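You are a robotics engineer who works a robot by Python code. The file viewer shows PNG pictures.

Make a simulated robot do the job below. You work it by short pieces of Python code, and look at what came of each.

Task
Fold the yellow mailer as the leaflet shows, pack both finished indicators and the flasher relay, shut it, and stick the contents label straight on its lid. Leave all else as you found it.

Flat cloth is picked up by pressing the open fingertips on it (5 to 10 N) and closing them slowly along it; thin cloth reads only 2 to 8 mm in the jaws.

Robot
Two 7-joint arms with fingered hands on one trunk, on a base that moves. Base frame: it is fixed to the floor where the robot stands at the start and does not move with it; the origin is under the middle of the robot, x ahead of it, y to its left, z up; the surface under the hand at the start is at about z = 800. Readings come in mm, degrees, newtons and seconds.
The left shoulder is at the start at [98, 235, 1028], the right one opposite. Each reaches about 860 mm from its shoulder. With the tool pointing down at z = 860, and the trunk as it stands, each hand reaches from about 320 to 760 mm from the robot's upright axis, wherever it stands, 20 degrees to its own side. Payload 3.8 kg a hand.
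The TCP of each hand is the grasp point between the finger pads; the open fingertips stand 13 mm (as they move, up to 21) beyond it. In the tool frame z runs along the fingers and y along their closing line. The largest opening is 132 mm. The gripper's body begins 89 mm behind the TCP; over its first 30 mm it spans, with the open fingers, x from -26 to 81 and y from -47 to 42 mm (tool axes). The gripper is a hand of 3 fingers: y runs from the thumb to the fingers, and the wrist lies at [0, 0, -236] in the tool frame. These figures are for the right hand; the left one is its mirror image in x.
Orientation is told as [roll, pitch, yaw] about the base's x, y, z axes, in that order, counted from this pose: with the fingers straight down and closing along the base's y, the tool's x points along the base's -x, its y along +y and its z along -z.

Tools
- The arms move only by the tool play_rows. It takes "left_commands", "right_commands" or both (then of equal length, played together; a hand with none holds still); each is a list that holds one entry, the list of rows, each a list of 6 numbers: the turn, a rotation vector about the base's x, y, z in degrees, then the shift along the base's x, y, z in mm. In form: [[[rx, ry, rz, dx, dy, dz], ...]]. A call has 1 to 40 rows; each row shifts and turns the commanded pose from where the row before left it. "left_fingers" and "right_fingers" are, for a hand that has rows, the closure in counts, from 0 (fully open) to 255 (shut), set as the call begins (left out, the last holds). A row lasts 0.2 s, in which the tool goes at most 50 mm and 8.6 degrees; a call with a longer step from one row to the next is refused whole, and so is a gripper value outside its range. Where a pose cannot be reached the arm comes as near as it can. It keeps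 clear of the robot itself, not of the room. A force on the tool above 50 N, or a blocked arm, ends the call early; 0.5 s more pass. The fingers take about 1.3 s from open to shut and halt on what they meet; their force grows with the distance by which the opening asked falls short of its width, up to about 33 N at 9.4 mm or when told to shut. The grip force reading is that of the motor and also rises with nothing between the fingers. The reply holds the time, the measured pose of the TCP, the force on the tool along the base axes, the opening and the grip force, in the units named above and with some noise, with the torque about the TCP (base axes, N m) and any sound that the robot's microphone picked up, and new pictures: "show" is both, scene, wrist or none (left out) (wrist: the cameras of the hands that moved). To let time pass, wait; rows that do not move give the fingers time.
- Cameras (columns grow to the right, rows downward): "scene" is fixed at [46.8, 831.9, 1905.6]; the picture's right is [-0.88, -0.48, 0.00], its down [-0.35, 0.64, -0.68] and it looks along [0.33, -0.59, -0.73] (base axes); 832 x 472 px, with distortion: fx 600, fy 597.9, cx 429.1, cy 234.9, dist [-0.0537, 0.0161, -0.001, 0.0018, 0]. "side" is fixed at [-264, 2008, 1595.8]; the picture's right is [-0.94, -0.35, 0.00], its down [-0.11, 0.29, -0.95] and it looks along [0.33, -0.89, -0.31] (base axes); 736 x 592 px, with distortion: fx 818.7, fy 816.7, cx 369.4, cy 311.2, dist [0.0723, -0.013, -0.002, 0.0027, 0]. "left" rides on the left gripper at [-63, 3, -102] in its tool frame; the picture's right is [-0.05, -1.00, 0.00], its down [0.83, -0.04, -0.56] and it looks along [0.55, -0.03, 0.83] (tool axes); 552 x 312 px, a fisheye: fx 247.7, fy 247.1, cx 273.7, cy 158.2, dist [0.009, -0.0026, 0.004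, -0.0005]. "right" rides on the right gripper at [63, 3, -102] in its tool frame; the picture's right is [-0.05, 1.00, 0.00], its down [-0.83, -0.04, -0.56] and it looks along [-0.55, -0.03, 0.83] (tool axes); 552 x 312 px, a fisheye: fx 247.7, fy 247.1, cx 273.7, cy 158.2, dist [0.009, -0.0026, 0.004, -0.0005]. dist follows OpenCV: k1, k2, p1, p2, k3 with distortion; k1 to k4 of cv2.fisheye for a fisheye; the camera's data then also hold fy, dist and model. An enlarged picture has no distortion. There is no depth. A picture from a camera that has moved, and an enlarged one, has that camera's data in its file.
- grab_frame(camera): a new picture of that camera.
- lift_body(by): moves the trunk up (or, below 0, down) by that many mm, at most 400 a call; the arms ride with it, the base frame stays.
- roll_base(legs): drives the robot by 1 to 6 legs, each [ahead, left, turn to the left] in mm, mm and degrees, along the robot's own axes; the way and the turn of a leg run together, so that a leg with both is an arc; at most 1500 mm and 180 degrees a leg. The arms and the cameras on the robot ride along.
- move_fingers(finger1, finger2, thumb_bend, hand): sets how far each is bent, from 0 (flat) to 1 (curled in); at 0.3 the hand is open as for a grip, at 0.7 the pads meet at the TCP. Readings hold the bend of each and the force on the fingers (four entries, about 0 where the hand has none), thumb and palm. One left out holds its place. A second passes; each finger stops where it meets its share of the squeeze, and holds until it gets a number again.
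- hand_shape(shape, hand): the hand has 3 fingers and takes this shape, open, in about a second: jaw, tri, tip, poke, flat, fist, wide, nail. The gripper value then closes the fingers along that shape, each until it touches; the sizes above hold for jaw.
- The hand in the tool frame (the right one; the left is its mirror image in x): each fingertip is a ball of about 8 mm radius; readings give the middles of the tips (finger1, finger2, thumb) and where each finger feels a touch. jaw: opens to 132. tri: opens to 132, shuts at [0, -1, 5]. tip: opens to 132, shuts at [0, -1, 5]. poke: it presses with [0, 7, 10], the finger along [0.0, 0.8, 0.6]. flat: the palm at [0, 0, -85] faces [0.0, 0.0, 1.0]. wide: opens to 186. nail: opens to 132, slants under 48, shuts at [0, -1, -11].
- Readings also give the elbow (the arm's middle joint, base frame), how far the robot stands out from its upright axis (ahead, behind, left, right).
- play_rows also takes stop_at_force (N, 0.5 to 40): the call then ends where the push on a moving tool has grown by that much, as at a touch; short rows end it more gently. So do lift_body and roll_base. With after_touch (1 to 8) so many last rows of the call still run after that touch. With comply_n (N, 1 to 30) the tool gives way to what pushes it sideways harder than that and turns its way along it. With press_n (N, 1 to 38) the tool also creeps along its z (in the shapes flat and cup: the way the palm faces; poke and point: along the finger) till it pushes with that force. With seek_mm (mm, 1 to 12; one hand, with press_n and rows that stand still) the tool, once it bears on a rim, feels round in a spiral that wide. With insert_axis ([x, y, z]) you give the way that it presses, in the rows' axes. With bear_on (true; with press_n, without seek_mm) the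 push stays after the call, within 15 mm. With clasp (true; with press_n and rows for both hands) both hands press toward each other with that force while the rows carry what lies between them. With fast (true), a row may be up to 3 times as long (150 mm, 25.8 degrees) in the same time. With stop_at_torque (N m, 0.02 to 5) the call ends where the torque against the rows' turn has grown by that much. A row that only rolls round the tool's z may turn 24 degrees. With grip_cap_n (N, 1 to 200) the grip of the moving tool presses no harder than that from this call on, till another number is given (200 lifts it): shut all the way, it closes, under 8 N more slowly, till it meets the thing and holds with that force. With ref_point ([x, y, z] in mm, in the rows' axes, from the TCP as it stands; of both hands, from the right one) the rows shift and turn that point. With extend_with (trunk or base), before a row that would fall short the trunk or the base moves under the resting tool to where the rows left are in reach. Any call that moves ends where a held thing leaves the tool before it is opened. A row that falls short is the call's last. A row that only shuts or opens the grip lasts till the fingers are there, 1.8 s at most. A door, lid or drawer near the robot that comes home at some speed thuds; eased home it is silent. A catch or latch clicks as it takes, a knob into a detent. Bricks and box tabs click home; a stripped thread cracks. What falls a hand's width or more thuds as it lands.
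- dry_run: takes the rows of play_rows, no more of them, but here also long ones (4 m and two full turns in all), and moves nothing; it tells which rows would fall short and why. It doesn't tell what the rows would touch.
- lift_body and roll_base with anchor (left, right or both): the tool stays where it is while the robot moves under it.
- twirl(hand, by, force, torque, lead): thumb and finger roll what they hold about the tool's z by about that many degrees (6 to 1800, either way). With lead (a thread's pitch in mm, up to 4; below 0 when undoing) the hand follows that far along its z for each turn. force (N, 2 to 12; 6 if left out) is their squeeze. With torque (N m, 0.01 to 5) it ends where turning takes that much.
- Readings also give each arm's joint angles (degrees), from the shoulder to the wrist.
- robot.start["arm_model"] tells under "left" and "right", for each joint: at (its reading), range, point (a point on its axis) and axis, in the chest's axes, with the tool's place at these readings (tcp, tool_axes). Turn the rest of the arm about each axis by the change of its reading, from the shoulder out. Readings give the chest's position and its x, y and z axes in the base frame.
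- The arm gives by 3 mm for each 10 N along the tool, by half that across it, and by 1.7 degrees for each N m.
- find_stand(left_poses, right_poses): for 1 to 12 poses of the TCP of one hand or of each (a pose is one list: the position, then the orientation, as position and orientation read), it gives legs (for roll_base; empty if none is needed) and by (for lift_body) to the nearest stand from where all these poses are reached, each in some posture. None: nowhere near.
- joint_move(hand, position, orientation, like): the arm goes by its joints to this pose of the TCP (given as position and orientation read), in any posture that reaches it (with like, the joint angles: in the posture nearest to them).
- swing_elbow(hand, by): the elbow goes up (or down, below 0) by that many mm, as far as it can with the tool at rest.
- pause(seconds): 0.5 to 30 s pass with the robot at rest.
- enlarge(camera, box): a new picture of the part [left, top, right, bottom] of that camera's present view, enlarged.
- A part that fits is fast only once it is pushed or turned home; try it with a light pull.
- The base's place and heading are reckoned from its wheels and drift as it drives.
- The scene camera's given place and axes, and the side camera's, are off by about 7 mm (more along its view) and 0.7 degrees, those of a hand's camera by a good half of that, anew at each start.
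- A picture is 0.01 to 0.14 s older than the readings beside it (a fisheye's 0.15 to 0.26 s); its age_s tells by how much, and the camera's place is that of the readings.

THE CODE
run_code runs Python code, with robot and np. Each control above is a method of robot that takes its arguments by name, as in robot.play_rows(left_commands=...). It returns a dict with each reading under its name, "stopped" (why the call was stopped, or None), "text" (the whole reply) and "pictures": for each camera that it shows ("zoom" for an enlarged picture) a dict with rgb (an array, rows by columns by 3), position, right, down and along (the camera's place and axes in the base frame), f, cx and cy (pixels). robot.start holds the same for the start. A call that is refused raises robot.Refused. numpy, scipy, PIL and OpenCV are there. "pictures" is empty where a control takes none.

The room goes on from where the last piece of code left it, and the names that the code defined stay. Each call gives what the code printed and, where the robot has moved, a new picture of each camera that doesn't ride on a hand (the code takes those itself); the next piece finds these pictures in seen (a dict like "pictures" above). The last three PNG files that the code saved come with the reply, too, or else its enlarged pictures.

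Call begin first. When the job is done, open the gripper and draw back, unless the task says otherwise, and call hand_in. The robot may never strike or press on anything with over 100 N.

Request:
begin()

```text
The code runs in /workdir/runs/start0.
t: 0.0
left_position: [473.0, 195.3, 972.7]
left_orientation: [0.0, 0.0, 0.0]
left_wrist_force: [0.2, 1.2, 0.2]
left_torque: [0.03, 0.0, 0.02]
left_grip_width: 132.0
left_gripper_force: 0.0
left_shape: jaw
left_bend: [0.3, 0.3, 0.3]
left_finger forces: [0.0, 0.0, 0.0, 0.1, 0.0, 0.0]
left_fingertips: [[-12.7, 75.2, 5.2], [11.7, 73.9, 4.8], [0.4, -75.1, 4.0]]
left_joint angles: [112.9, 68.8, -45.2, 106.8, -74.9, 115.2, -21.2]
left_elbow: [348.4, 431.4, 1076.6]
right_position: [500.3, -198.8, 972.0]
right_orientation: [0.0, -0.1, 0.1]
right_wrist_force: [1.0, 0.0, 0.1]
right_torque: [0.0, 0.02, -0.02]
right_grip_width: 131.8
right_gripper_force: 0.0
right_shape: jaw
right_bend: [0.3, 0.3, 0.3]
right_finger forces: [0.1, 0.0, 0.0, 0.0, 0.1, 0.1]
right_fingertips: [[11.1, 74.5, 5.0], [-11.9, 73.3, 5.1], [0.2, -75.9, 3.2]]
right_joint angles: [114.1, 67.4, -47.3, 100.8, -77.8, 115.2, 153.7]
right_elbow: [353.5, -424.8, 1079.3]
trunk travel left (down, up): [-325.0, 157.0]
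robot x, y, heading: [1.5, 2.8, 0.1]
stands out: [560.0, 283.0, 507.0, 501.0]
chest position: [50.6, 0.0, 1024.5]
chest axes: [[0.8578, 0.0, -0.514], [0.0, 1.0, 0.0], [0.514, 0.0, 0.8578]]
at 0 s; pictures: scene, side
```

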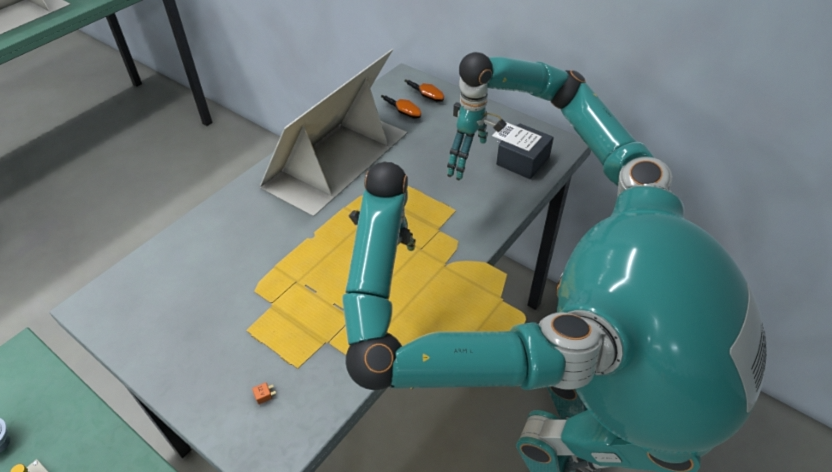

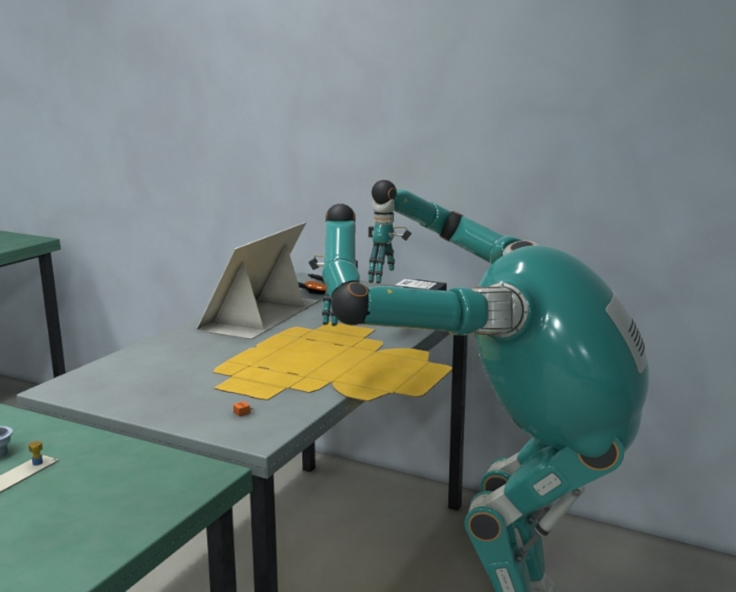

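```python
import numpy as np, cv2, json
from PIL import Image
print(robot.start.keys())
print(robot.start['arm_model'])
def save(p,name,scale=1):
    im=Image.fromarray(p['rgb'])
    if scale!=1: im=im.resize((int(im.width*scale),int(im.height*scale)),Image.LANCZOS)
    im.save(name)
l=robot.grab_frame(camera='left'); r=robot.grab_frame(camera='right')
print(l['text']); 
print({k:v for k,v in l['pictures']['left'].items() if k!='rgb'})
save(l['pictures']['left'],'l.png',2); save(r['pictures']['right'],'r.png',2)
z=robot.enlarge(camera='scene',box=[230,160,550,380])
save(z['pictures']['zoom'],'z.png')
print({k:v for k,v in z['pictures']['zoom'].items() if k!='rgb'}, z['pictures']['zoom']['rgb'].shape)
```

```text
dict_keys(['stopped', 'text', 't', 'left_position', 'left_orientation', 'left_wrist_force', 'left_torque', 'left_grip_width', 'left_gripper_force', 'left_shape', 'left_bend', 'left_finger forces', 'left_fingertips', 'left_joint angles', 'left_elbow', 'right_position', 'right_orientation', 'right_wrist_force', 'right_torque', 'right_grip_width', 'right_gripper_force', 'right_shape', 'right_bend', 'right_finger forces', 'right_fingertips', 'right_joint angles', 'right_elbow', 'trunk travel left (down, up)', 'robot x, y, heading', 'stands out', 'chest position', 'chest axes', 'pictures', 'arm_model'])
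{'left': {'at': [112.94, 68.79, -45.22, 106.77, -74.89, 115.16, -21.2], 'range': [[-66.0, 170.0], [-23.0, 147.0], [-147.0, 147.0], [2.0, 144.0], [-164.0, 164.0], [-115.0, 115.0], [-172.0, 172.0]], 'point': [[20.0, 173.9, 0.0], [38.8, 234.5, 27.1], [94.1, 300.0, 71.9], [230.2, 432.8, 196.9], [254.4, 365.9, 266.8], [267.1, 195.2, 374.7], [295.3, 195.1, 327.5]], 'axis': [[0.0, -0.9553, -0.2955], [-0.3898, -0.2721, 0.8798], [-0.572, -0.6771, -0.4629], [0.785, -0.2884, -0.5482], [-0.0625, 0.8436, -0.5333], [0.7996, 0.3621, 0.4791], [-0.514, 0.0002, 0.8578]], 'slides': [False, False, False, False, False, False, False], 'tcp': [388.6, 195.1, 172.0], 'tool_axes': [[-0.8578, -0.0005, -0.514], [-0.0003, 1.0, -0.0004], [0.514, -0.0002, -0.8578]]}, 'right': {'at': [114.07, 67.43, -47.29, 100.84, -77.84, 115.16, 153.66], 'range': [[-66.0, 170.0], [-23.0, 147.0], [-147.0, 147.0], [2.0, 144.0], [-164.0, 164.0], [-115.0, 115.0], [-172.0, 172.0]], 'point': [[20.0, -173.9, 0.0], [38.6, -234.4, 27.4], [95.1, -298.0, 73.5], [234.0, -425.6, 200.9], [264.1, -363.6, 272.9], [289.4, -199.4, 388.5], [317.8, -199.4, 341.4]], 'axis': [[0.0, -0.9553, 0.2955], [0.4079, -0.2698, -0.8723], [0.5839, -0.6573, 0.4764], [-0.7758, -0.279, 0.5659], [0.125, 0.8112, 0.5712], [-0.768, 0.4436, -0.462], [0.5154, -0.0001, -0.8569]], 'slides': [False, False, False, False, False, False, False], 'tcp': [411.3, -199.5, 186.0], 'tool_axes': [[-0.8569, -0.0001, -0.5154], [0.0, 1.0, -0.0001], [0.5154, -0.0001, -0.8569]]}}
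taken
{'position': array([ 536.7,  198.4, 1075.5]), 'right': array([ 0.0526, -0.9986,  0.0014]), 'down': array([-0.8304, -0.043 ,  0.5555]), 'along': array([-0.5546, -0.0304, -0.8315]), 'f': 247.7, 'cx': 273.7, 'cy': 158.2, 'fy': 247.1, 'dist': array([ 0.009 , -0.0026,  0.004 , -0.0005]), 'model': 'fisheye', 'age_s': 0.231}
{'position': array([  46.8,  831.9, 1905.6]), 'right': array([-0.8766, -0.4812,  0.    ]), 'down': array([-0.3534,  0.6438, -0.6787]), 'along': array([ 0.3266, -0.5949, -0.7344]), 'f': 1274.9, 'cx': 500.9, 'cy': 160.7, 'age_s': 0.063} (474, 832, 3)
at 0 s; pictures: l.png, r.png, z.png
```

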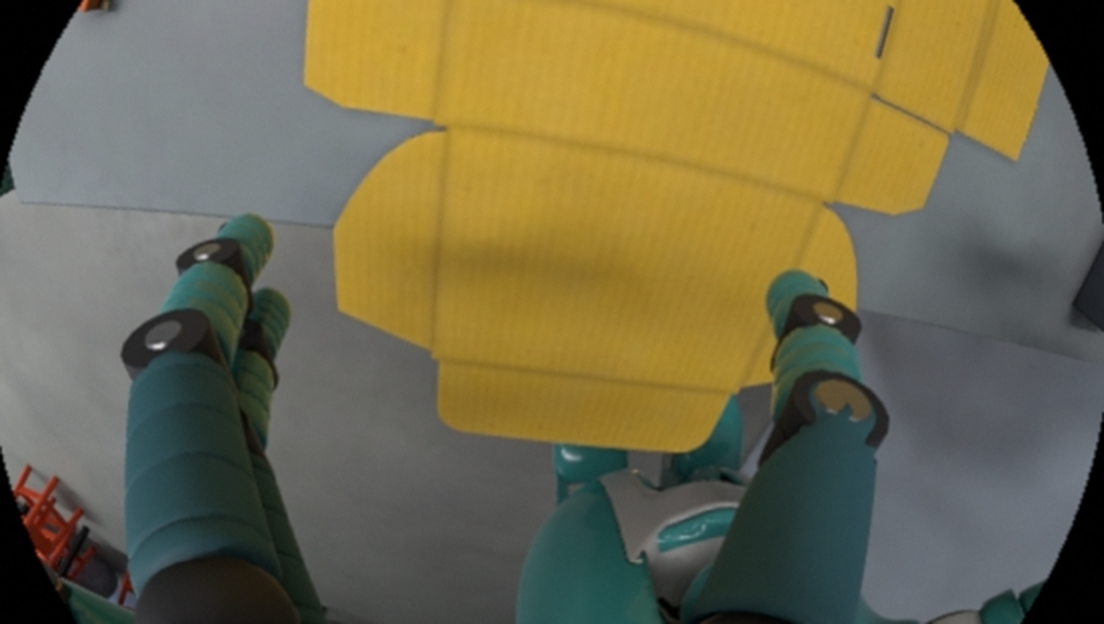

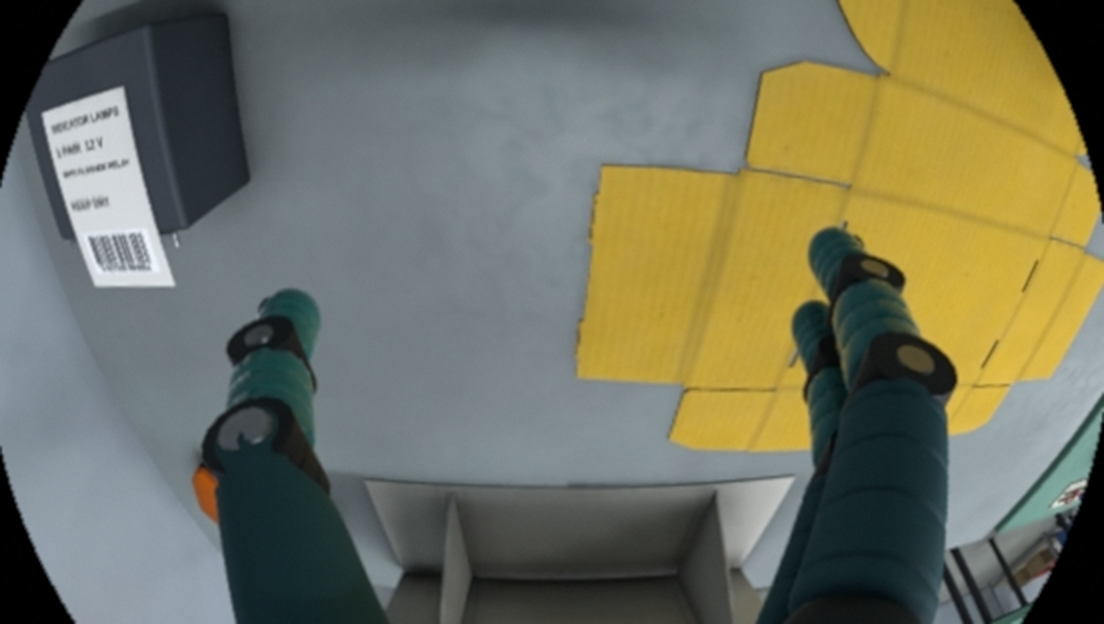

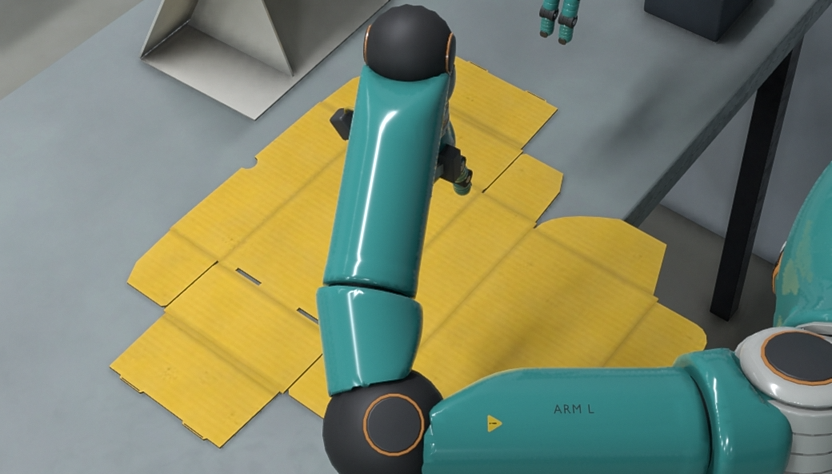

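```python
from scipy.spatial.transform import Rotation as Rot
np.set_printoptions(precision=1,suppress=True,linewidth=160)
def ray(p,u,v):
    fx=p['f']; fy=p.get('fy',fx)
    K=np.array([[fx,0,p['cx']],[0,fy,p['cy']],[0,0,1.]])
    pt=np.array([[[u,v]]],float)
    if p.get('model')=='fisheye':
        x=(u-p['cx'])/fx; y=(v-p['cy'])/fy
        td=np.hypot(x,y); th=td; k=p['dist']
        for i in range(20):
            th=td/(1+k[0]*th**2+k[1]*th**4+k[2]*th**6+k[3]*th**8)
        s=np.sin(th)/max(td,1e-9)
        d=np.array([x*s,y*s,np.cos(th)])
    elif p.get('dist') is not None:
        q=cv2.undistortPoints(pt,K,np.array(p['dist'],float))[0,0]
        d=np.array([q[0],q[1],1])
    else:
        d=np.array([(u-p['cx'])/fx,(v-p['cy'])/fy,1])
    w=d[0]*np.array(p['right'])+d[1]*np.array(p['down'])+d[2]*np.array(p['along'])
    return np.array(p['position'],float), w/np.linalg.norm(w)
def onz(p,u,v,z=800):
    o,w=ray(p,u,v); return o+w*(z-o[2])/w[2]
def proj(p,P):
    P=np.atleast_2d(np.array(P,float))-np.array(p['position'])
    X=P@np.array(p['right']);Y=P@np.array(p['down']);Z=P@np.array(p['along'])
    fx=p['f']; fy=p.get('fy',fx)
    if p.get('model')=='fisheye':
        r=np.hypot(X,Y); th=np.arctan2(r,Z); k=p['dist']
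        td=th*(1+k[0]*th**2+k[1]*th**4+k[2]*th**6+k[3]*th**8)
        s=td/np.maximum(r,1e-9); x=X*s;y=Y*s
    else:
        x=X/Z;y=Y/Z
        if p.get('dist') is not None:
            k1,k2,p1,p2,k3=p['dist']; r2=x*x+y*y
            c=1+k1*r2+k2*r2**2+k3*r2**3
            x,y=x*c+2*p1*x*y+p2*(r2+2*x*x), y*c+p1*(r2+2*y*y)+2*p2*x*y
    return np.stack([x*fx+p['cx'],y*fy+p['cy']],-1)
def tri(*obs):
    A=np.zeros((3,3));b=np.zeros(3);rs=[]
    for p,u,v in obs:
        o,w=ray(p,u,v); M=np.eye(3)-np.outer(w,w); A+=M;b+=M@o; rs.append((o,M))
    X=np.linalg.solve(A,b)
    return X,[round(float(np.linalg.norm(M@(X-o))),1) for o,M in rs]
def ortho(p,x0,x1,y0,y1,z=800,s=2,grid=50):
    # top view: up=+x, left=+y
    xs=np.arange(x1,x0,-1/s); ys=np.arange(y1,y0,-1/s)
    X,Y=np.meshgrid(xs,ys,indexing='ij')
    uv=proj(p,np.stack([X.ravel(),Y.ravel(),np.full(X.size,z)],-1)).reshape(*X.shape,2).astype(np.float32)
    im=cv2.remap(np.ascontiguousarray(p['rgb']),uv[...,0],uv[...,1],cv2.INTER_CUBIC)
    if grid:
        for x in np.arange(np.ceil(x0/grid)*grid,x1,grid):
            r=int(round((x1-x)*s)); cv2.line(im,(0,r),(12,r),(255,0,0),1); cv2.putText(im,str(int(x)),(14,r+4),0,0.4,(255,0,0),1)
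            for y in np.arange(np.ceil(y0/grid)*grid,y1,grid):
                c=int(round((y1-y)*s)); cv2.drawMarker(im,(c,r),(255,0,0),cv2.MARKER_CROSS,5,1)
        for y in np.arange(np.ceil(y0/grid)*grid,y1,grid):
            c=int(round((y1-y)*s)); cv2.putText(im,str(int(y)),(c-12,12),0,0.4,(255,0,0),1)
    return im
S0=robot.start['pictures']['scene']; D0=robot.start['pictures']['side']
print({k:v for k,v in S0.items() if k!='rgb'})
print('top corners of stand',tri((S0,392,50),(D0,305,223)),tri((S0,284,128),(D0,236,251)))
print('base',tri((S0,261,187),(D0,196,328)),tri((S0,312,214),(D0,250,338)),onz(S0,406,132))
print('relay',tri((S0,263,392),(D0,241,408)))
print('table corner',tri((S0,51,314),(D0,17,396)), onz(S0,403,64), onz(S0,590,150))
Image.fromarray(ortho(S0,100,1100,-750,750,800,0.9,100)).save('o.png')
z=robot.enlarge(camera='scene',box=[360,50,580,200]); save(z['pictures']['zoom'],'z.png')
z=robot.enlarge(camera='side',box=[180,200,480,440]); save(z['pictures']['zoom'],'z2.png')
```

```text
{'position': array([  46.8,  831.9, 1905.6]), 'right': array([-0.9, -0.5,  0. ]), 'down': array([-0.4,  0.6, -0.7]), 'along': array([ 0.3, -0.6, -0.7]), 'f': 600.0, 'cx': 429.1, 'cy': 234.9, 'fy': 597.9, 'dist': array([-0.1,  0. , -0. ,  0. ,  0. ]), 'model': 'radial', 'age_s': 0.063}
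top corners of stand (array([ 889.6, -477.6, 1009.6]), [2.0, 2.0]) (array([ 910.6,  -25.5, 1019.8]), [6.9, 6.9])
base (array([1060.5,  -29.6,  759.7]), [1.0, 1.0]) (array([868.2, -13.4, 757.7]), [2.9, 2.9]) [ 801.3 -398.7  800. ]
relay (array([629.4, 475.3, 782.1]), [4.3, 4.3])
table corner (array([1207.5,  558.3,  761.1]), [6.5, 6.5]) [1002.3 -722.   800. ] [ 291.5 -582.7  800. ]
at 0 s; pictures: o.png, z.png, z2.png
```

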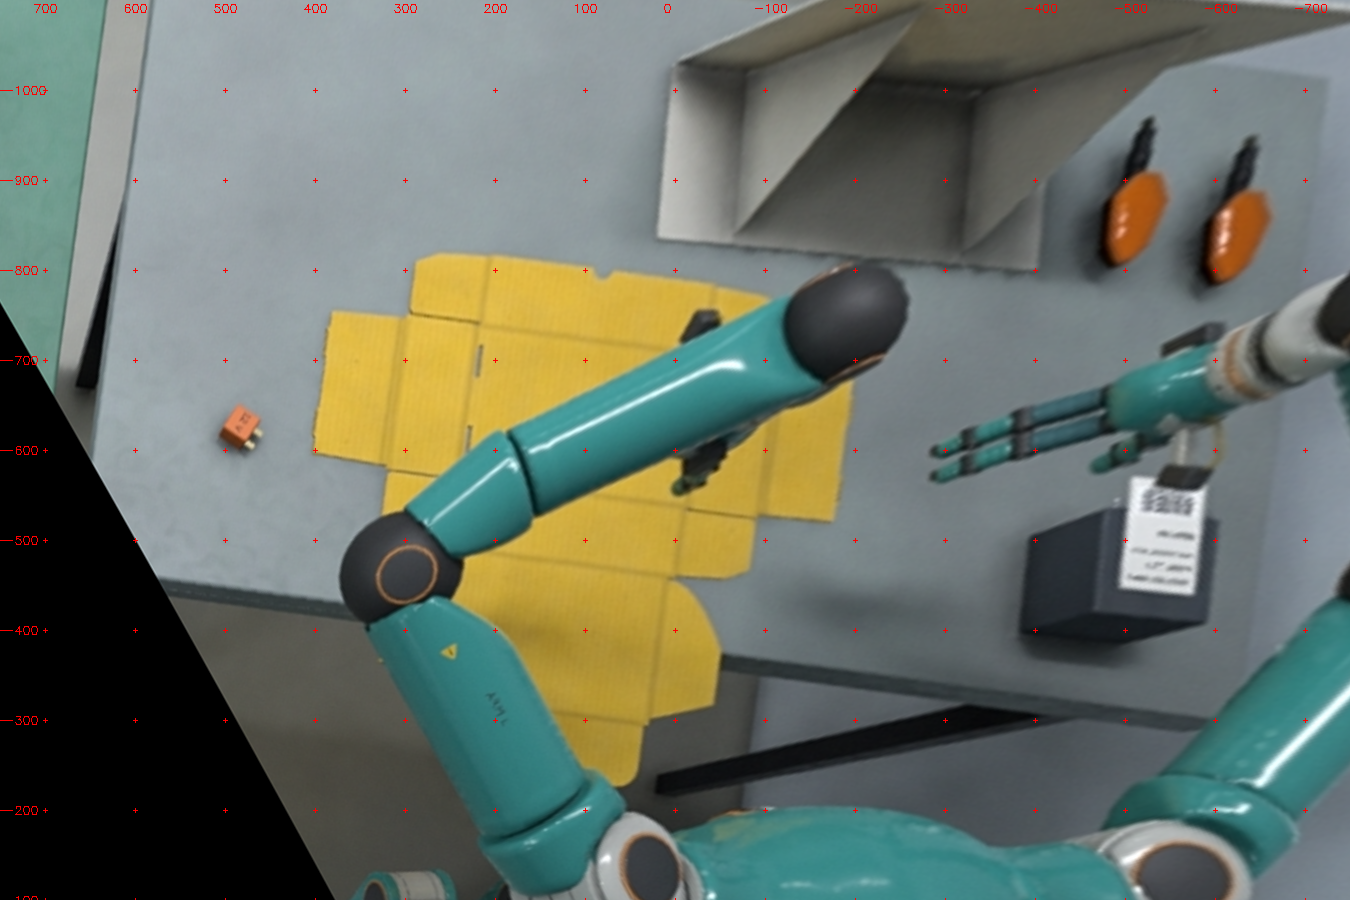

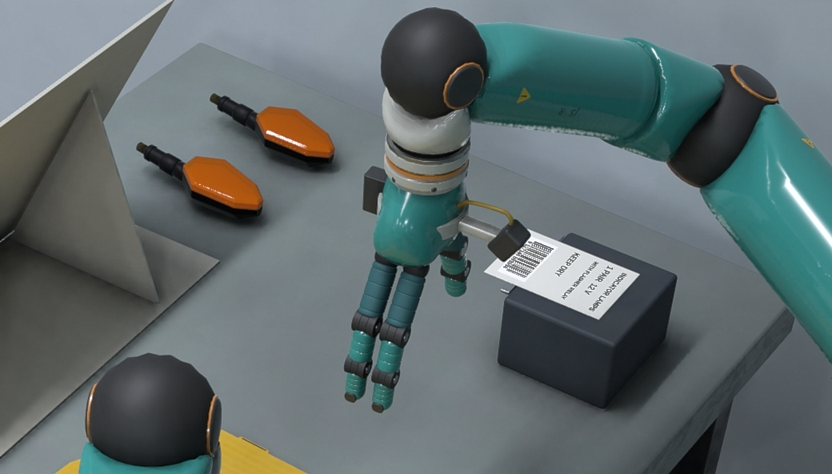

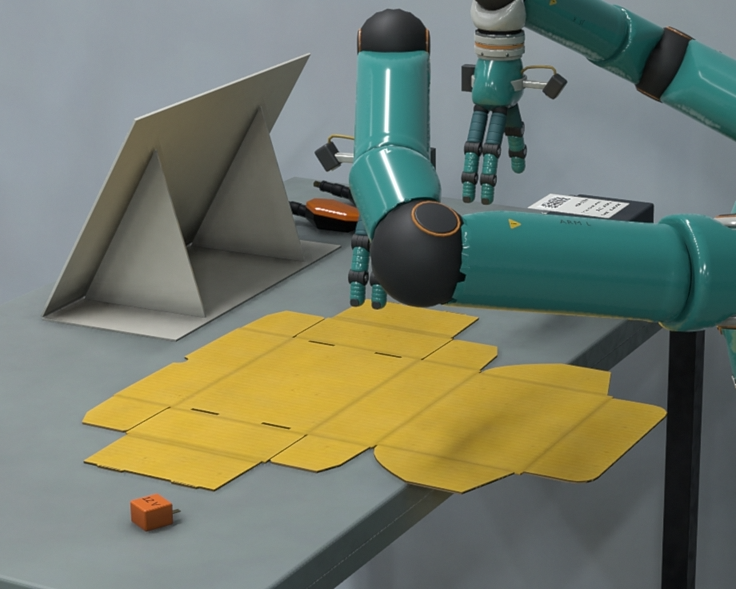

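```python
R0=np.diag([-1.,1,-1])
ST=dict(robot.start)
def upd(r):
    for k,v in r.items():
        if k not in('pictures',): ST[k]=v
    return r
def RM(rpy): return Rot.from_euler('xyz',rpy,degrees=True).as_matrix()@R0
def RPY(R): return Rot.from_matrix(R@R0).as_euler('xyz',degrees=True)
def pos(h): return np.array(ST[h+'_position'],float)
def ori(h): return RM(ST[h+'_orientation'])
def tips(h): return pos(h)+np.array(ST[h+'_fingertips'])@ori(h).T
def rv(axis,deg): return Rot.from_rotvec(np.array(axis,float)/np.linalg.norm(axis)*np.radians(deg)).as_matrix()
def seg(p0,Ra,p1,Rb,step=40,rstep=8,n=None):
    w=Rot.from_matrix(Rb@Ra.T).as_rotvec(degrees=True); d=np.array(p1,float)-p0
    if n is None: n=max(1,int(np.ceil(max(np.linalg.norm(d)/step,np.linalg.norm(w)/rstep))))
    return [list(map(float,np.r_[w/n,d/n]))]*n
def rows_to(h,way,step=40,rstep=8):
    p,R=pos(h),ori(h); rows=[]
    for q,Q in way:
        q=p if q is None else np.array(q,float)
        Q=R if Q is None else (RM(Q) if np.shape(Q)==(3,) else np.array(Q))
        rows+=seg(p,R,q,Q,step,rstep); p,R=q,Q
    return rows
def st(h=None,r=None):
    for g in ([h] if h else ['left','right']):
        print(g,'p',pos(g),'o',np.array(ST[g+'_orientation']),'F',np.array(ST[g+'_wrist_force']),'w',ST[g+'_grip_width'],'gf',ST[g+'_gripper_force'],'J',np.round(ST[g+'_joint angles']).astype(int))
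def extra(r):
    keys=set(ST.keys())
    out=[]
    for ln in r['text'].split('\n'):
        k=ln.split(':')[0]
        if k in robot.start: continue
        out.append(ln)
    s=' | '.join(out)
    if s.strip(): print('   >>',s)
def play(L=None,R=None,lf=None,rf=None,**kw):
    n=max(len(L or []),len(R or []))
    r=None
    for i in range(0,n,40):
        a={}
        for h,rows,f in(('left',L,lf),('right',R,rf)):
            if rows is not None:
                rr=list(rows)+[[0.]*6]*(n-len(rows))
                a[h+'_commands']=[[list(map(float,x)) for x in rr[i:i+40]]]
                if f is not None: a[h+'_fingers']=int(f)
        r=upd(robot.play_rows(**a,**kw)); extra(r)
        if r['stopped']: print('STOPPED',r['stopped']); break
    return r
def go(h,*way,f=None,step=40,rstep=8,quiet=False,**kw):
    rows=rows_to(h,way,step,rstep)
    r=play(L=rows,lf=f,**kw) if h=='left' else play(R=rows,rf=f,**kw)
    if not quiet: st(h)
    return r
def dry(h,*way):
    p,R=pos(h),ori(h); rows=[]
    for q,Q in way:
        q=p if q is None else np.array(q,float)
        Q=R if Q is None else (RM(Q) if np.shape(Q)==(3,) else np.array(Q))
        rows+=seg(p,R,q,Q,400,80); p,R=q,Q
    r=robot.dry_run(**{h+'_commands':[rows]}); print(r['text']); return r
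def cam(c,name=None,scale=2):
    p=robot.grab_frame(camera=c)['pictures'][c]
    if name: save(p,name,scale)
    return p
def zoom(c,box,name=None):
    p=robot.enlarge(camera=c,box=[int(x) for x in box])['pictures']['zoom']
    if name: save(p,name)
    return p
for sgn in (1,-1):
    dry('right',([550,-250,1150],[0,0,0]),([550,-250,1150],[0,0,sgn*90]),([550,-250,1150],[0,0,sgn*179]),([900,-250,1200],rv([0,1,0],-50)@RM([0,0,180])))
dry('left',([550,150,1150],[0,0,0]),([880,50,1150],[0,-50,0]))
print(robot.find_stand(right_poses=[[1000,-250,1180]+list(RPY(rv([0,1,0],-50)@RM([0,0,180])))])['text'])
```

```text
right hand would fall short: row 6 (row 6: the arm is stretched; short by 207.0 mm and 29.0 degrees; no clear posture reaches the last pose from here; it does with the base 200.0 mm ahead and 0.0 to the left; with extend_with the robot looks for a place from which the rows are in reach)
right fingertips at the last pose, as now bent (base frame): [[911.0, -325.0, 1207.0], [895.0, -325.0, 1189.0], [902.0, -176.0, 1199.0]]
right hand would fall short: row 3, 4, 5, 6 (row 3: joint 1, 7 at its end (1 is at the shoulder); short by 1.0 mm and 33.0 degrees; no clear posture reaches the last pose from here; it does with the base 200.0 mm ahead and 0.0 to the left; with extend_with the robot looks for a place from which the rows are in reach)
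right fingertips at the last pose, as now bent (base frame): [[911.0, -325.0, 1207.0], [895.0, -325.0, 1189.0], [902.0, -176.0, 1199.0]]
left hand would fall short: row 2 (row 2: the arm is stretched; short by 180.0 mm and 25.0 degrees; no clear posture reaches the last pose from here; it does with the base 200.0 mm ahead and 0.0 to the left; with extend_with the robot looks for a place from which the rows are in reach)
left fingertips at the last pose, as now bent (base frame): [[891.0, 124.0, 1156.0], [876.0, 124.0, 1138.0], [883.0, -25.0, 1148.0]]
legs: [[225.0, 0.0, 0.0], [0.0, 0.0, 15.0]]
by: 100.0
at 0 s; pictures: scene, side
```

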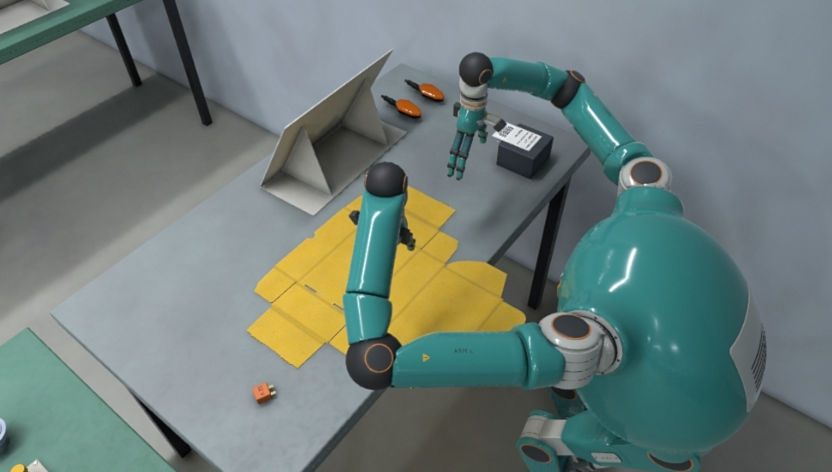

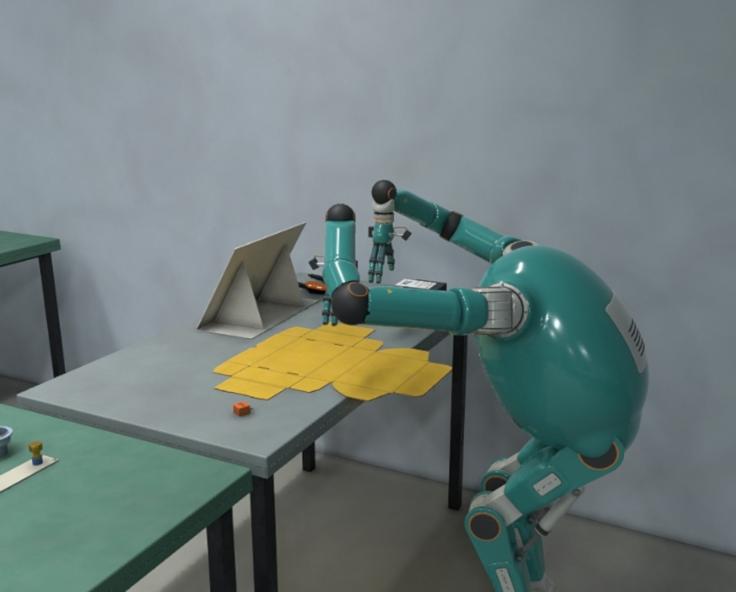

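```python
def ony(p,u,v,y=0):
    o,w=ray(p,u,v); return o+w*(y-o[1])/w[1]
for uv in [(479,320),(482,360),(495,400),(520,435),(468,520),(490,470),(650,380)]:
    print(uv,ony(D0,*uv,0),ony(D0,*uv,120))
print('leg foot',tri((S0,534,306),(D0,456,508)))
print('leg near',onz(D0,265,470,760),onz(S0,590,150,760),onz(S0,403,64,760),onz(S0,51,314,760))
z=zoom('scene',[400,200,832,472],'z.png')
z=zoom('side',[380,330,700,592],'z2.png')
L0=l['pictures']['left'];Rr0=r['pictures']['right']
print('lid corner', tri((L0,220,181),(Rr0,541,80)))
print('slot', tri((L0,437,47),(Rr0,425,93)))
print('sidewall corner', tri((L0,508,80),(Rr0,301,82.5)), tri((S0,456,210),(Rr0,301,82.5)),tri((S0,456,210),(L0,508,80)))
```

```text
(479, 320) [175.    0.  900.1] [148.8 120.  941.7]
(482, 360) [162.2   0.  789. ] [136.7 120.  837.2]
(495, 400) [122.2   0.  679. ] [ 99.2 120.  733.8]
(520, 435) [ 50.5  -0.  587.8] [ 31.7 120.  648. ]
(468, 520) [182.6   0.  296. ] [155.9 120.  373.7]
(490, 470) [126.5   0.  467. ] [103.2 120.  534.4]
(650, 380) [-256.7    0.   794.3] [-257.1  120.   842.2]
leg foot (array([ 366.3, -625.6,  -67.8]), [2.5, 2.5])
leg near [456.3 682.5 760. ] [ 300.4 -633.9  760. ] [1036.9 -778.2  760. ] [1217.4  559.3  760. ]
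lid corner (array([438.9, 212.7, 880.5]), [54.6, 54.6])
slot (array([528.4,  -3.8, 800.4]), [0.1, 0.1])
sidewall corner (array([ 517.4, -168.1,  797.9]), [0.8, 0.8]) (array([ 516.2, -169. ,  806.8]), [0.6, 0.6]) (array([ 518. , -173.2,  797.6]), [3.5, 3.5])
at 0 s; pictures: z.png, z2.png
```

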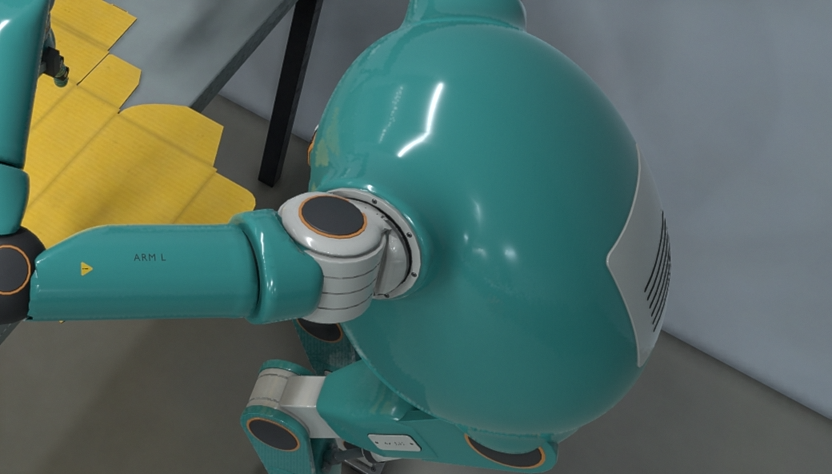

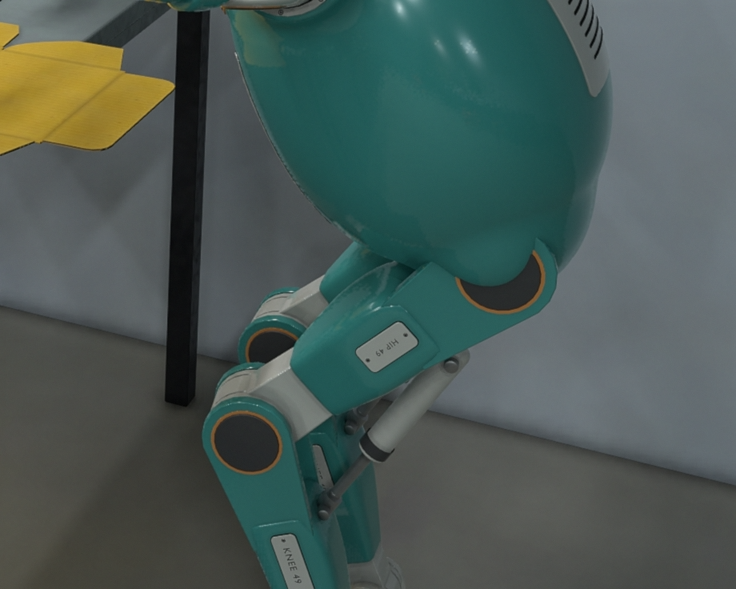

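```python
r=upd(robot.lift_body(by=150)); extra(r); st()
for k in ['chest position','chest axes','stands out','trunk travel left (down, up)','robot x, y, heading']: print(k,ST[k])
L1=cam('left','l.png'); R1=cam('right','r.png')
```

```text
left p [ 475.5  195.1 1120.5] o [0.1 0.4 0. ] F [-0.3 -0.8  0.1] w 132.0 gf 0.1 J [ 94  58 -50  92 -82 113 -33]
right p [ 502.  -199.4 1121.7] o [0.  0.2 0.1] F [ 0.4  0.1 -0.2] w 131.8 gf 0.1 J [ 97  57 -56  85 -82 110 142]
chest position [-9.2, -0.5, 1178.1]
chest axes [[0.9874, 0.0, -0.158], [0.0, 1.0, 0.0001], [0.158, -0.0001, 0.9874]]
stands out [563.0, 280.0, 484.0, 474.0]
trunk travel left (down, up) [-475.0, 7.0]
robot x, y, heading [1.6, 2.8, 0.1]
at 2 s; pictures: scene, side, l.png, r.png
```

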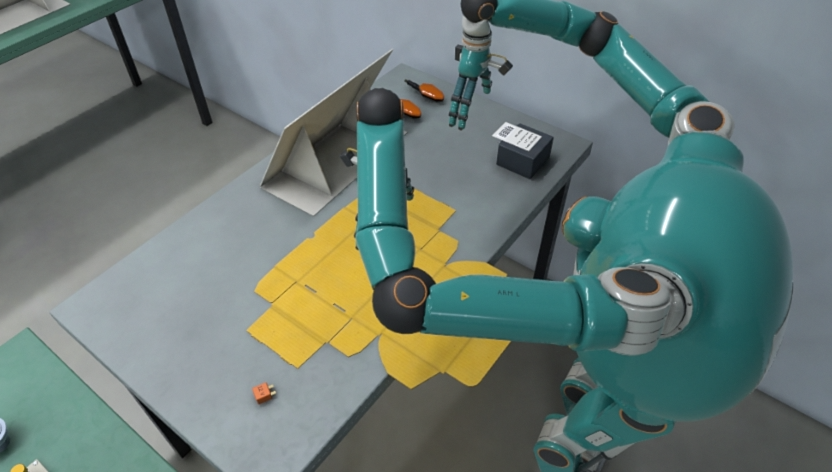

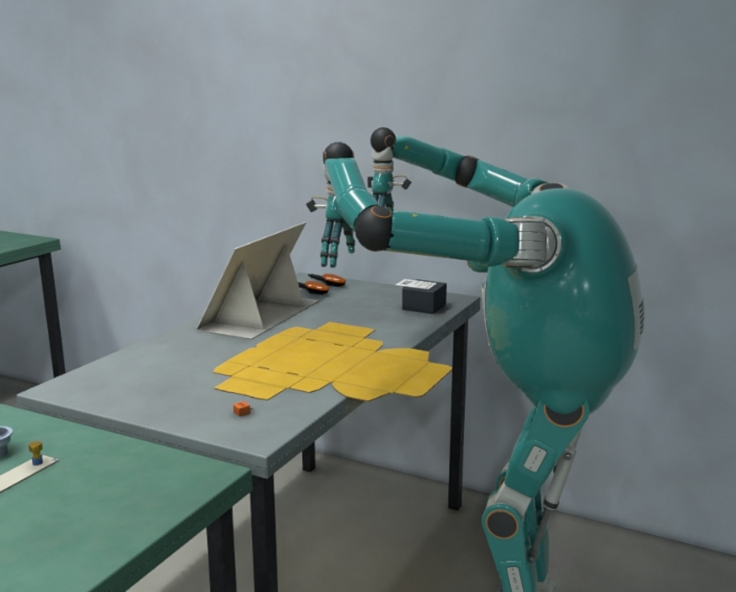

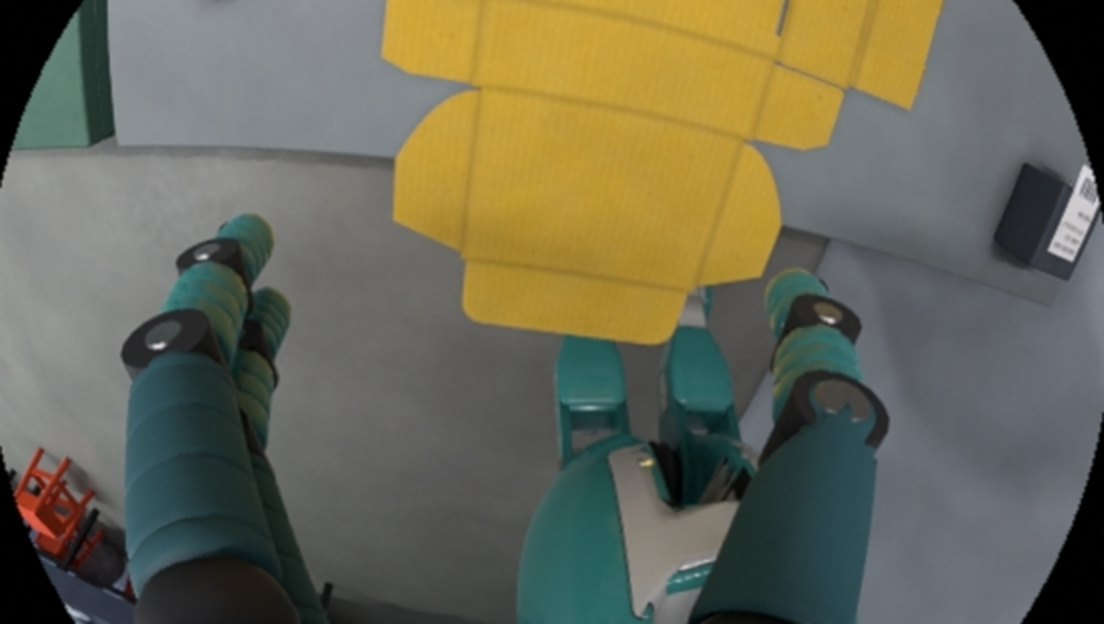

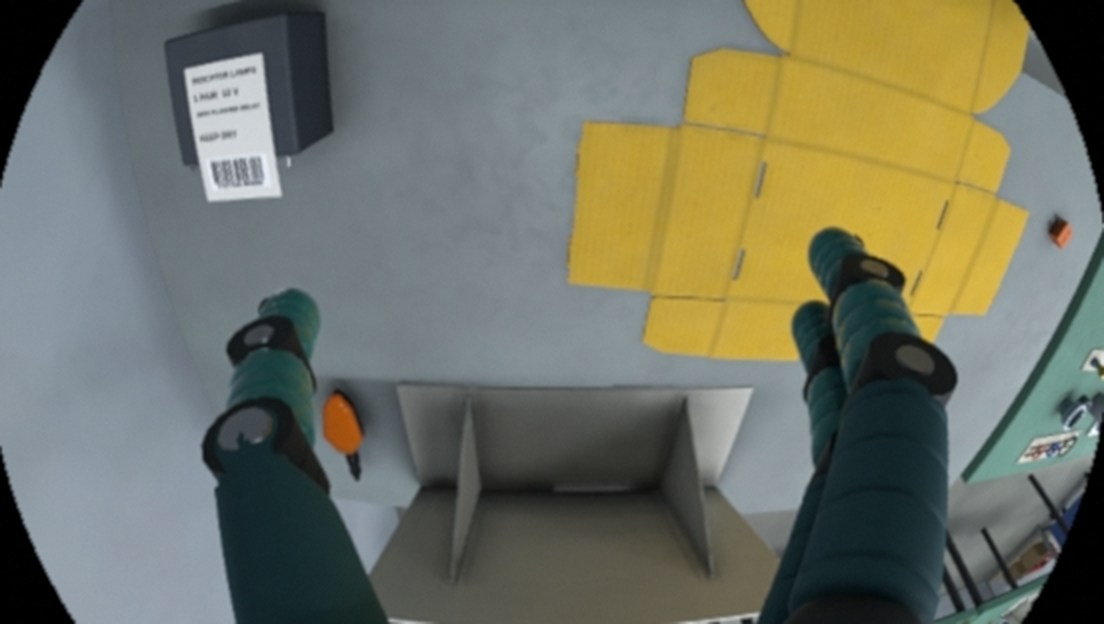

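```python
print('wall', onz(S0,740,375,0),onz(S0,830,425,0),onz(S0,150,75,0))
r=upd(robot.roll_base(legs=[[40,-50,0],[0,0,40]])); extra(r); st()
for k in ['chest position','stands out','robot x, y, heading']: print(k,ST[k])
for P,pit in (([950,-180,1200],-45),([920,-180,1200],-40),([900,-180,1250],-50)):
    dry('right',([600,-50,1200],[0,0,90]),([650,-150,1200],[0,0,179]),(P,rv([0,1,0],pit)@RM([0,0,180])))
```

```text
wall [-416.9 -644.8    0. ] [-726.1 -590.9   -0. ] [ 2946.6 -1045.2     0. ]
left p [ 277.7  402.8 1122.9] o [ 0.1  0.1 40.1] F [-0.2  0.  -0.1] w 132.0 gf 0.1 J [ 94  58 -50  92 -82 113 -32]
right p [ 550.8  117.6 1123.2] o [ 0.  -0.1 39.9] F [0.2 0.1 0.4] w 131.8 gf 0.1 J [ 97  57 -56  85 -82 110 142]
chest position [31.7, -56.5, 1178.1]
stands out [560.0, 280.0, 484.0, 474.0]
robot x, y, heading [39.8, -50.6, 40.0]
every row is in reach
right fingertips at the last pose, as now bent (base frame): [[962.0, -254.0, 1205.0], [945.0, -254.0, 1188.0], [953.0, -105.0, 1197.0]]
every row is in reach
right fingertips at the last pose, as now bent (base frame): [[933.0, -254.0, 1204.0], [914.0, -254.0, 1188.0], [923.0, -105.0, 1197.0]]
every row is in reach
right fingertips at the last pose, as now bent (base frame): [[912.0, -254.0, 1256.0], [896.0, -254.0, 1237.0], [903.0, -105.0, 1247.0]]
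at 6 s; pictures: scene, side
```

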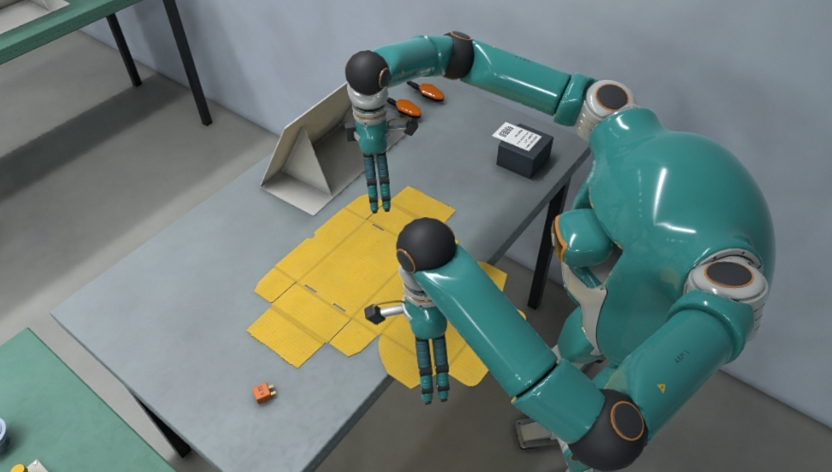

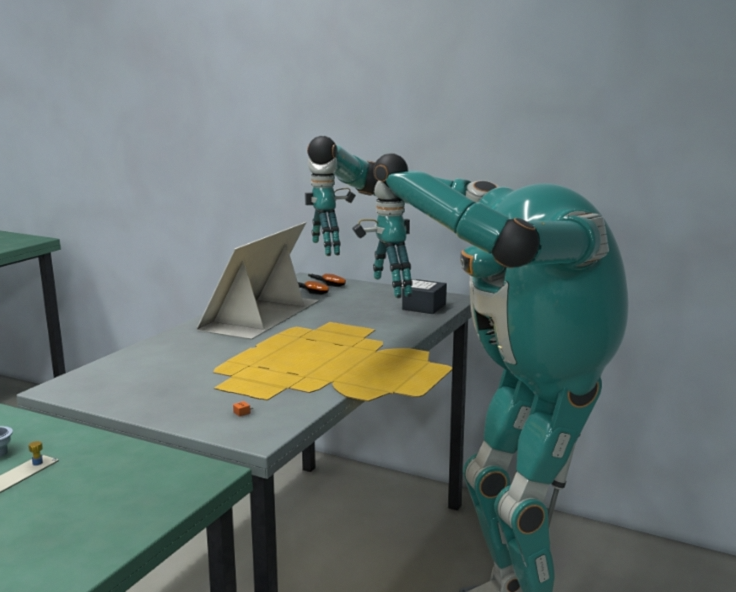

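```python
R2=cam('right')
go('right',([600,-50,1200],[0,0,90]),([650,-150,1200],[0,0,179]),([950,-180,1200],rv([0,1,0],-45)@RM([0,0,180])))
R3=cam('right','r.png')
```

```text
>> right joints allow a turn about the tool's z of: [230.0, -110.0]
right p [ 950.4 -180.2 1199.9] o [   0.6   44.9 -179.5] F [-1.3 -0.7  0.5] w 131.8 gf 0.0 J [  96   80  -68   45 -109   68  -62]
at 12 s; pictures: scene, side, r.png
```

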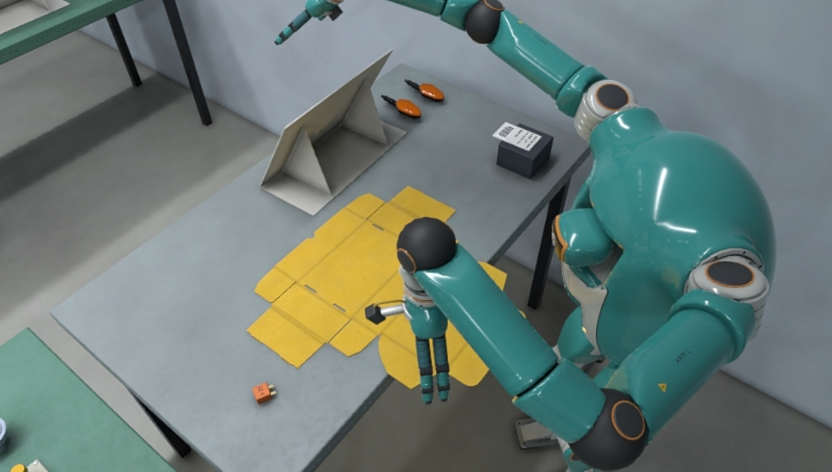

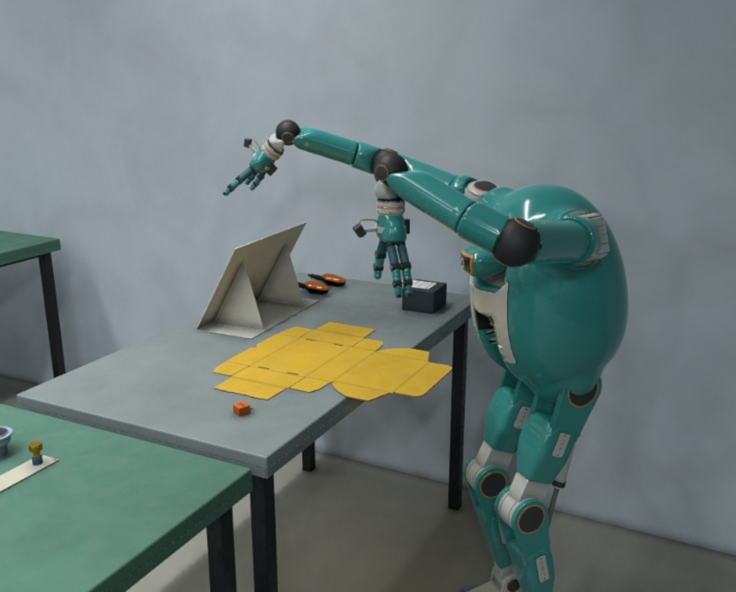

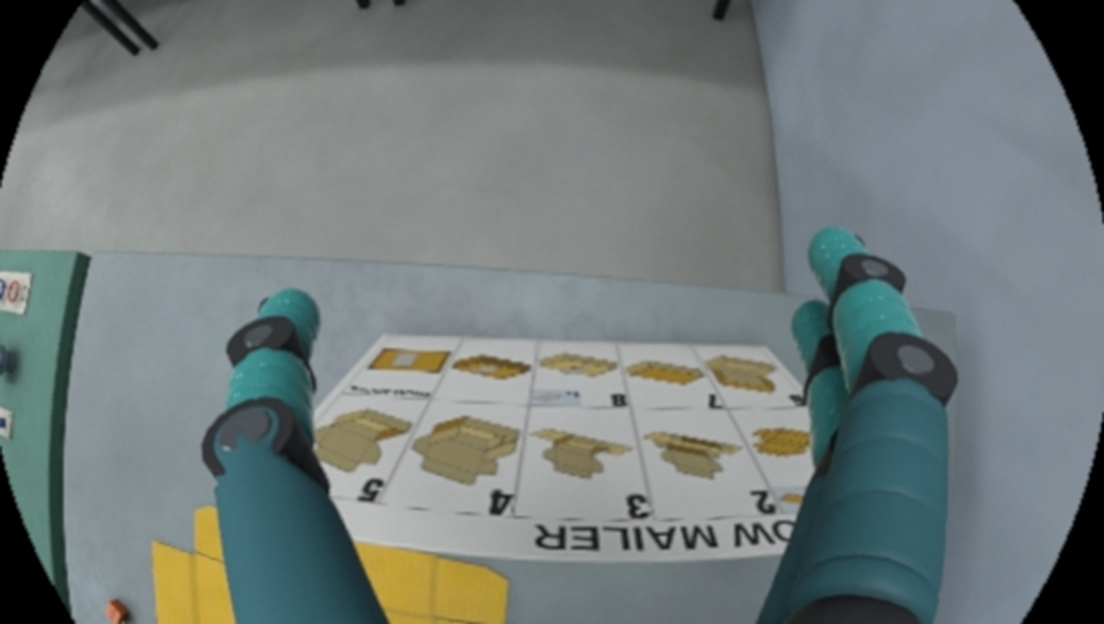

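```python
upd(robot.hand_shape(shape='wide',hand='right'))
for P,pit in (([1000,-200,1140],-45),([1020,-200,1170],-55),([980,-200,1130],-40)):
    dry('right',(P,rv([0,1,0],pit)@RM([0,0,180])))
```

```text
right hand would fall short: row 1 (row 1: the arm is stretched; short by 9.0 mm and 0.0 degrees; the last pose is in reach with the trunk moved by -50.0 mm; with extend_with the robot looks for a place from which the rows are in reach)
right fingertips at the last pose, as now bent (base frame): [[1000.0, -301.0, 1157.0], [983.0, -301.0, 1140.0], [989.0, -98.0, 1151.0]]
every row is in reach
right fingertips at the last pose, as now bent (base frame): [[1017.0, -301.0, 1186.0], [1003.0, -301.0, 1167.0], [1007.0, -98.0, 1179.0]]
every row is in reach
right fingertips at the last pose, as now bent (base frame): [[981.0, -301.0, 1147.0], [963.0, -301.0, 1131.0], [970.0, -98.0, 1142.0]]
at 13 s; pictures: scene, side
```

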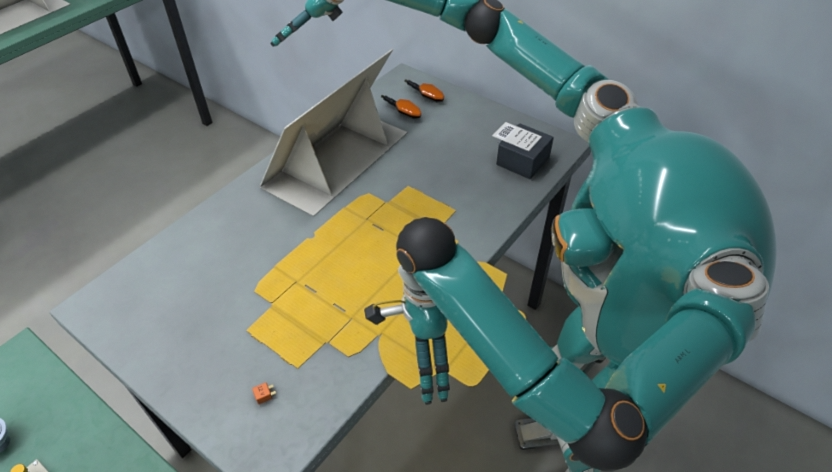

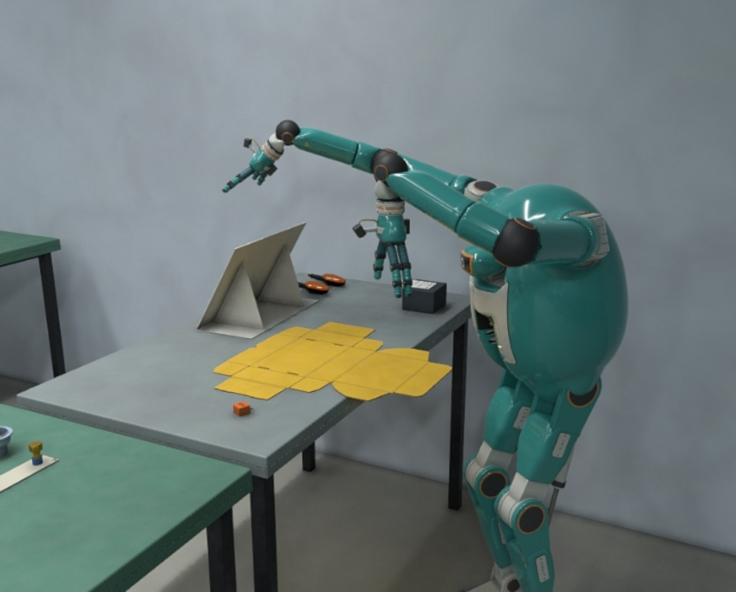

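```python
go('right',([982,-215,1140],rv([0,1,0],-42)@RM([0,0,180])))
R4=cam('right','r.png')
print(R4['position'])
```

```text
>> right joints allow a turn about the tool's z of: [260.0, -90.0]
right p [ 981.6 -214.6 1140.1] o [  -0.2   42.1 -180. ] F [-0.3 -0.4 -0.1] w 184.3 gf 0.0 J [  93   71  -66   21 -103   61  -78]
[ 960.9 -218.9 1258.3]
at 14 s; pictures: scene, side, r.png
```

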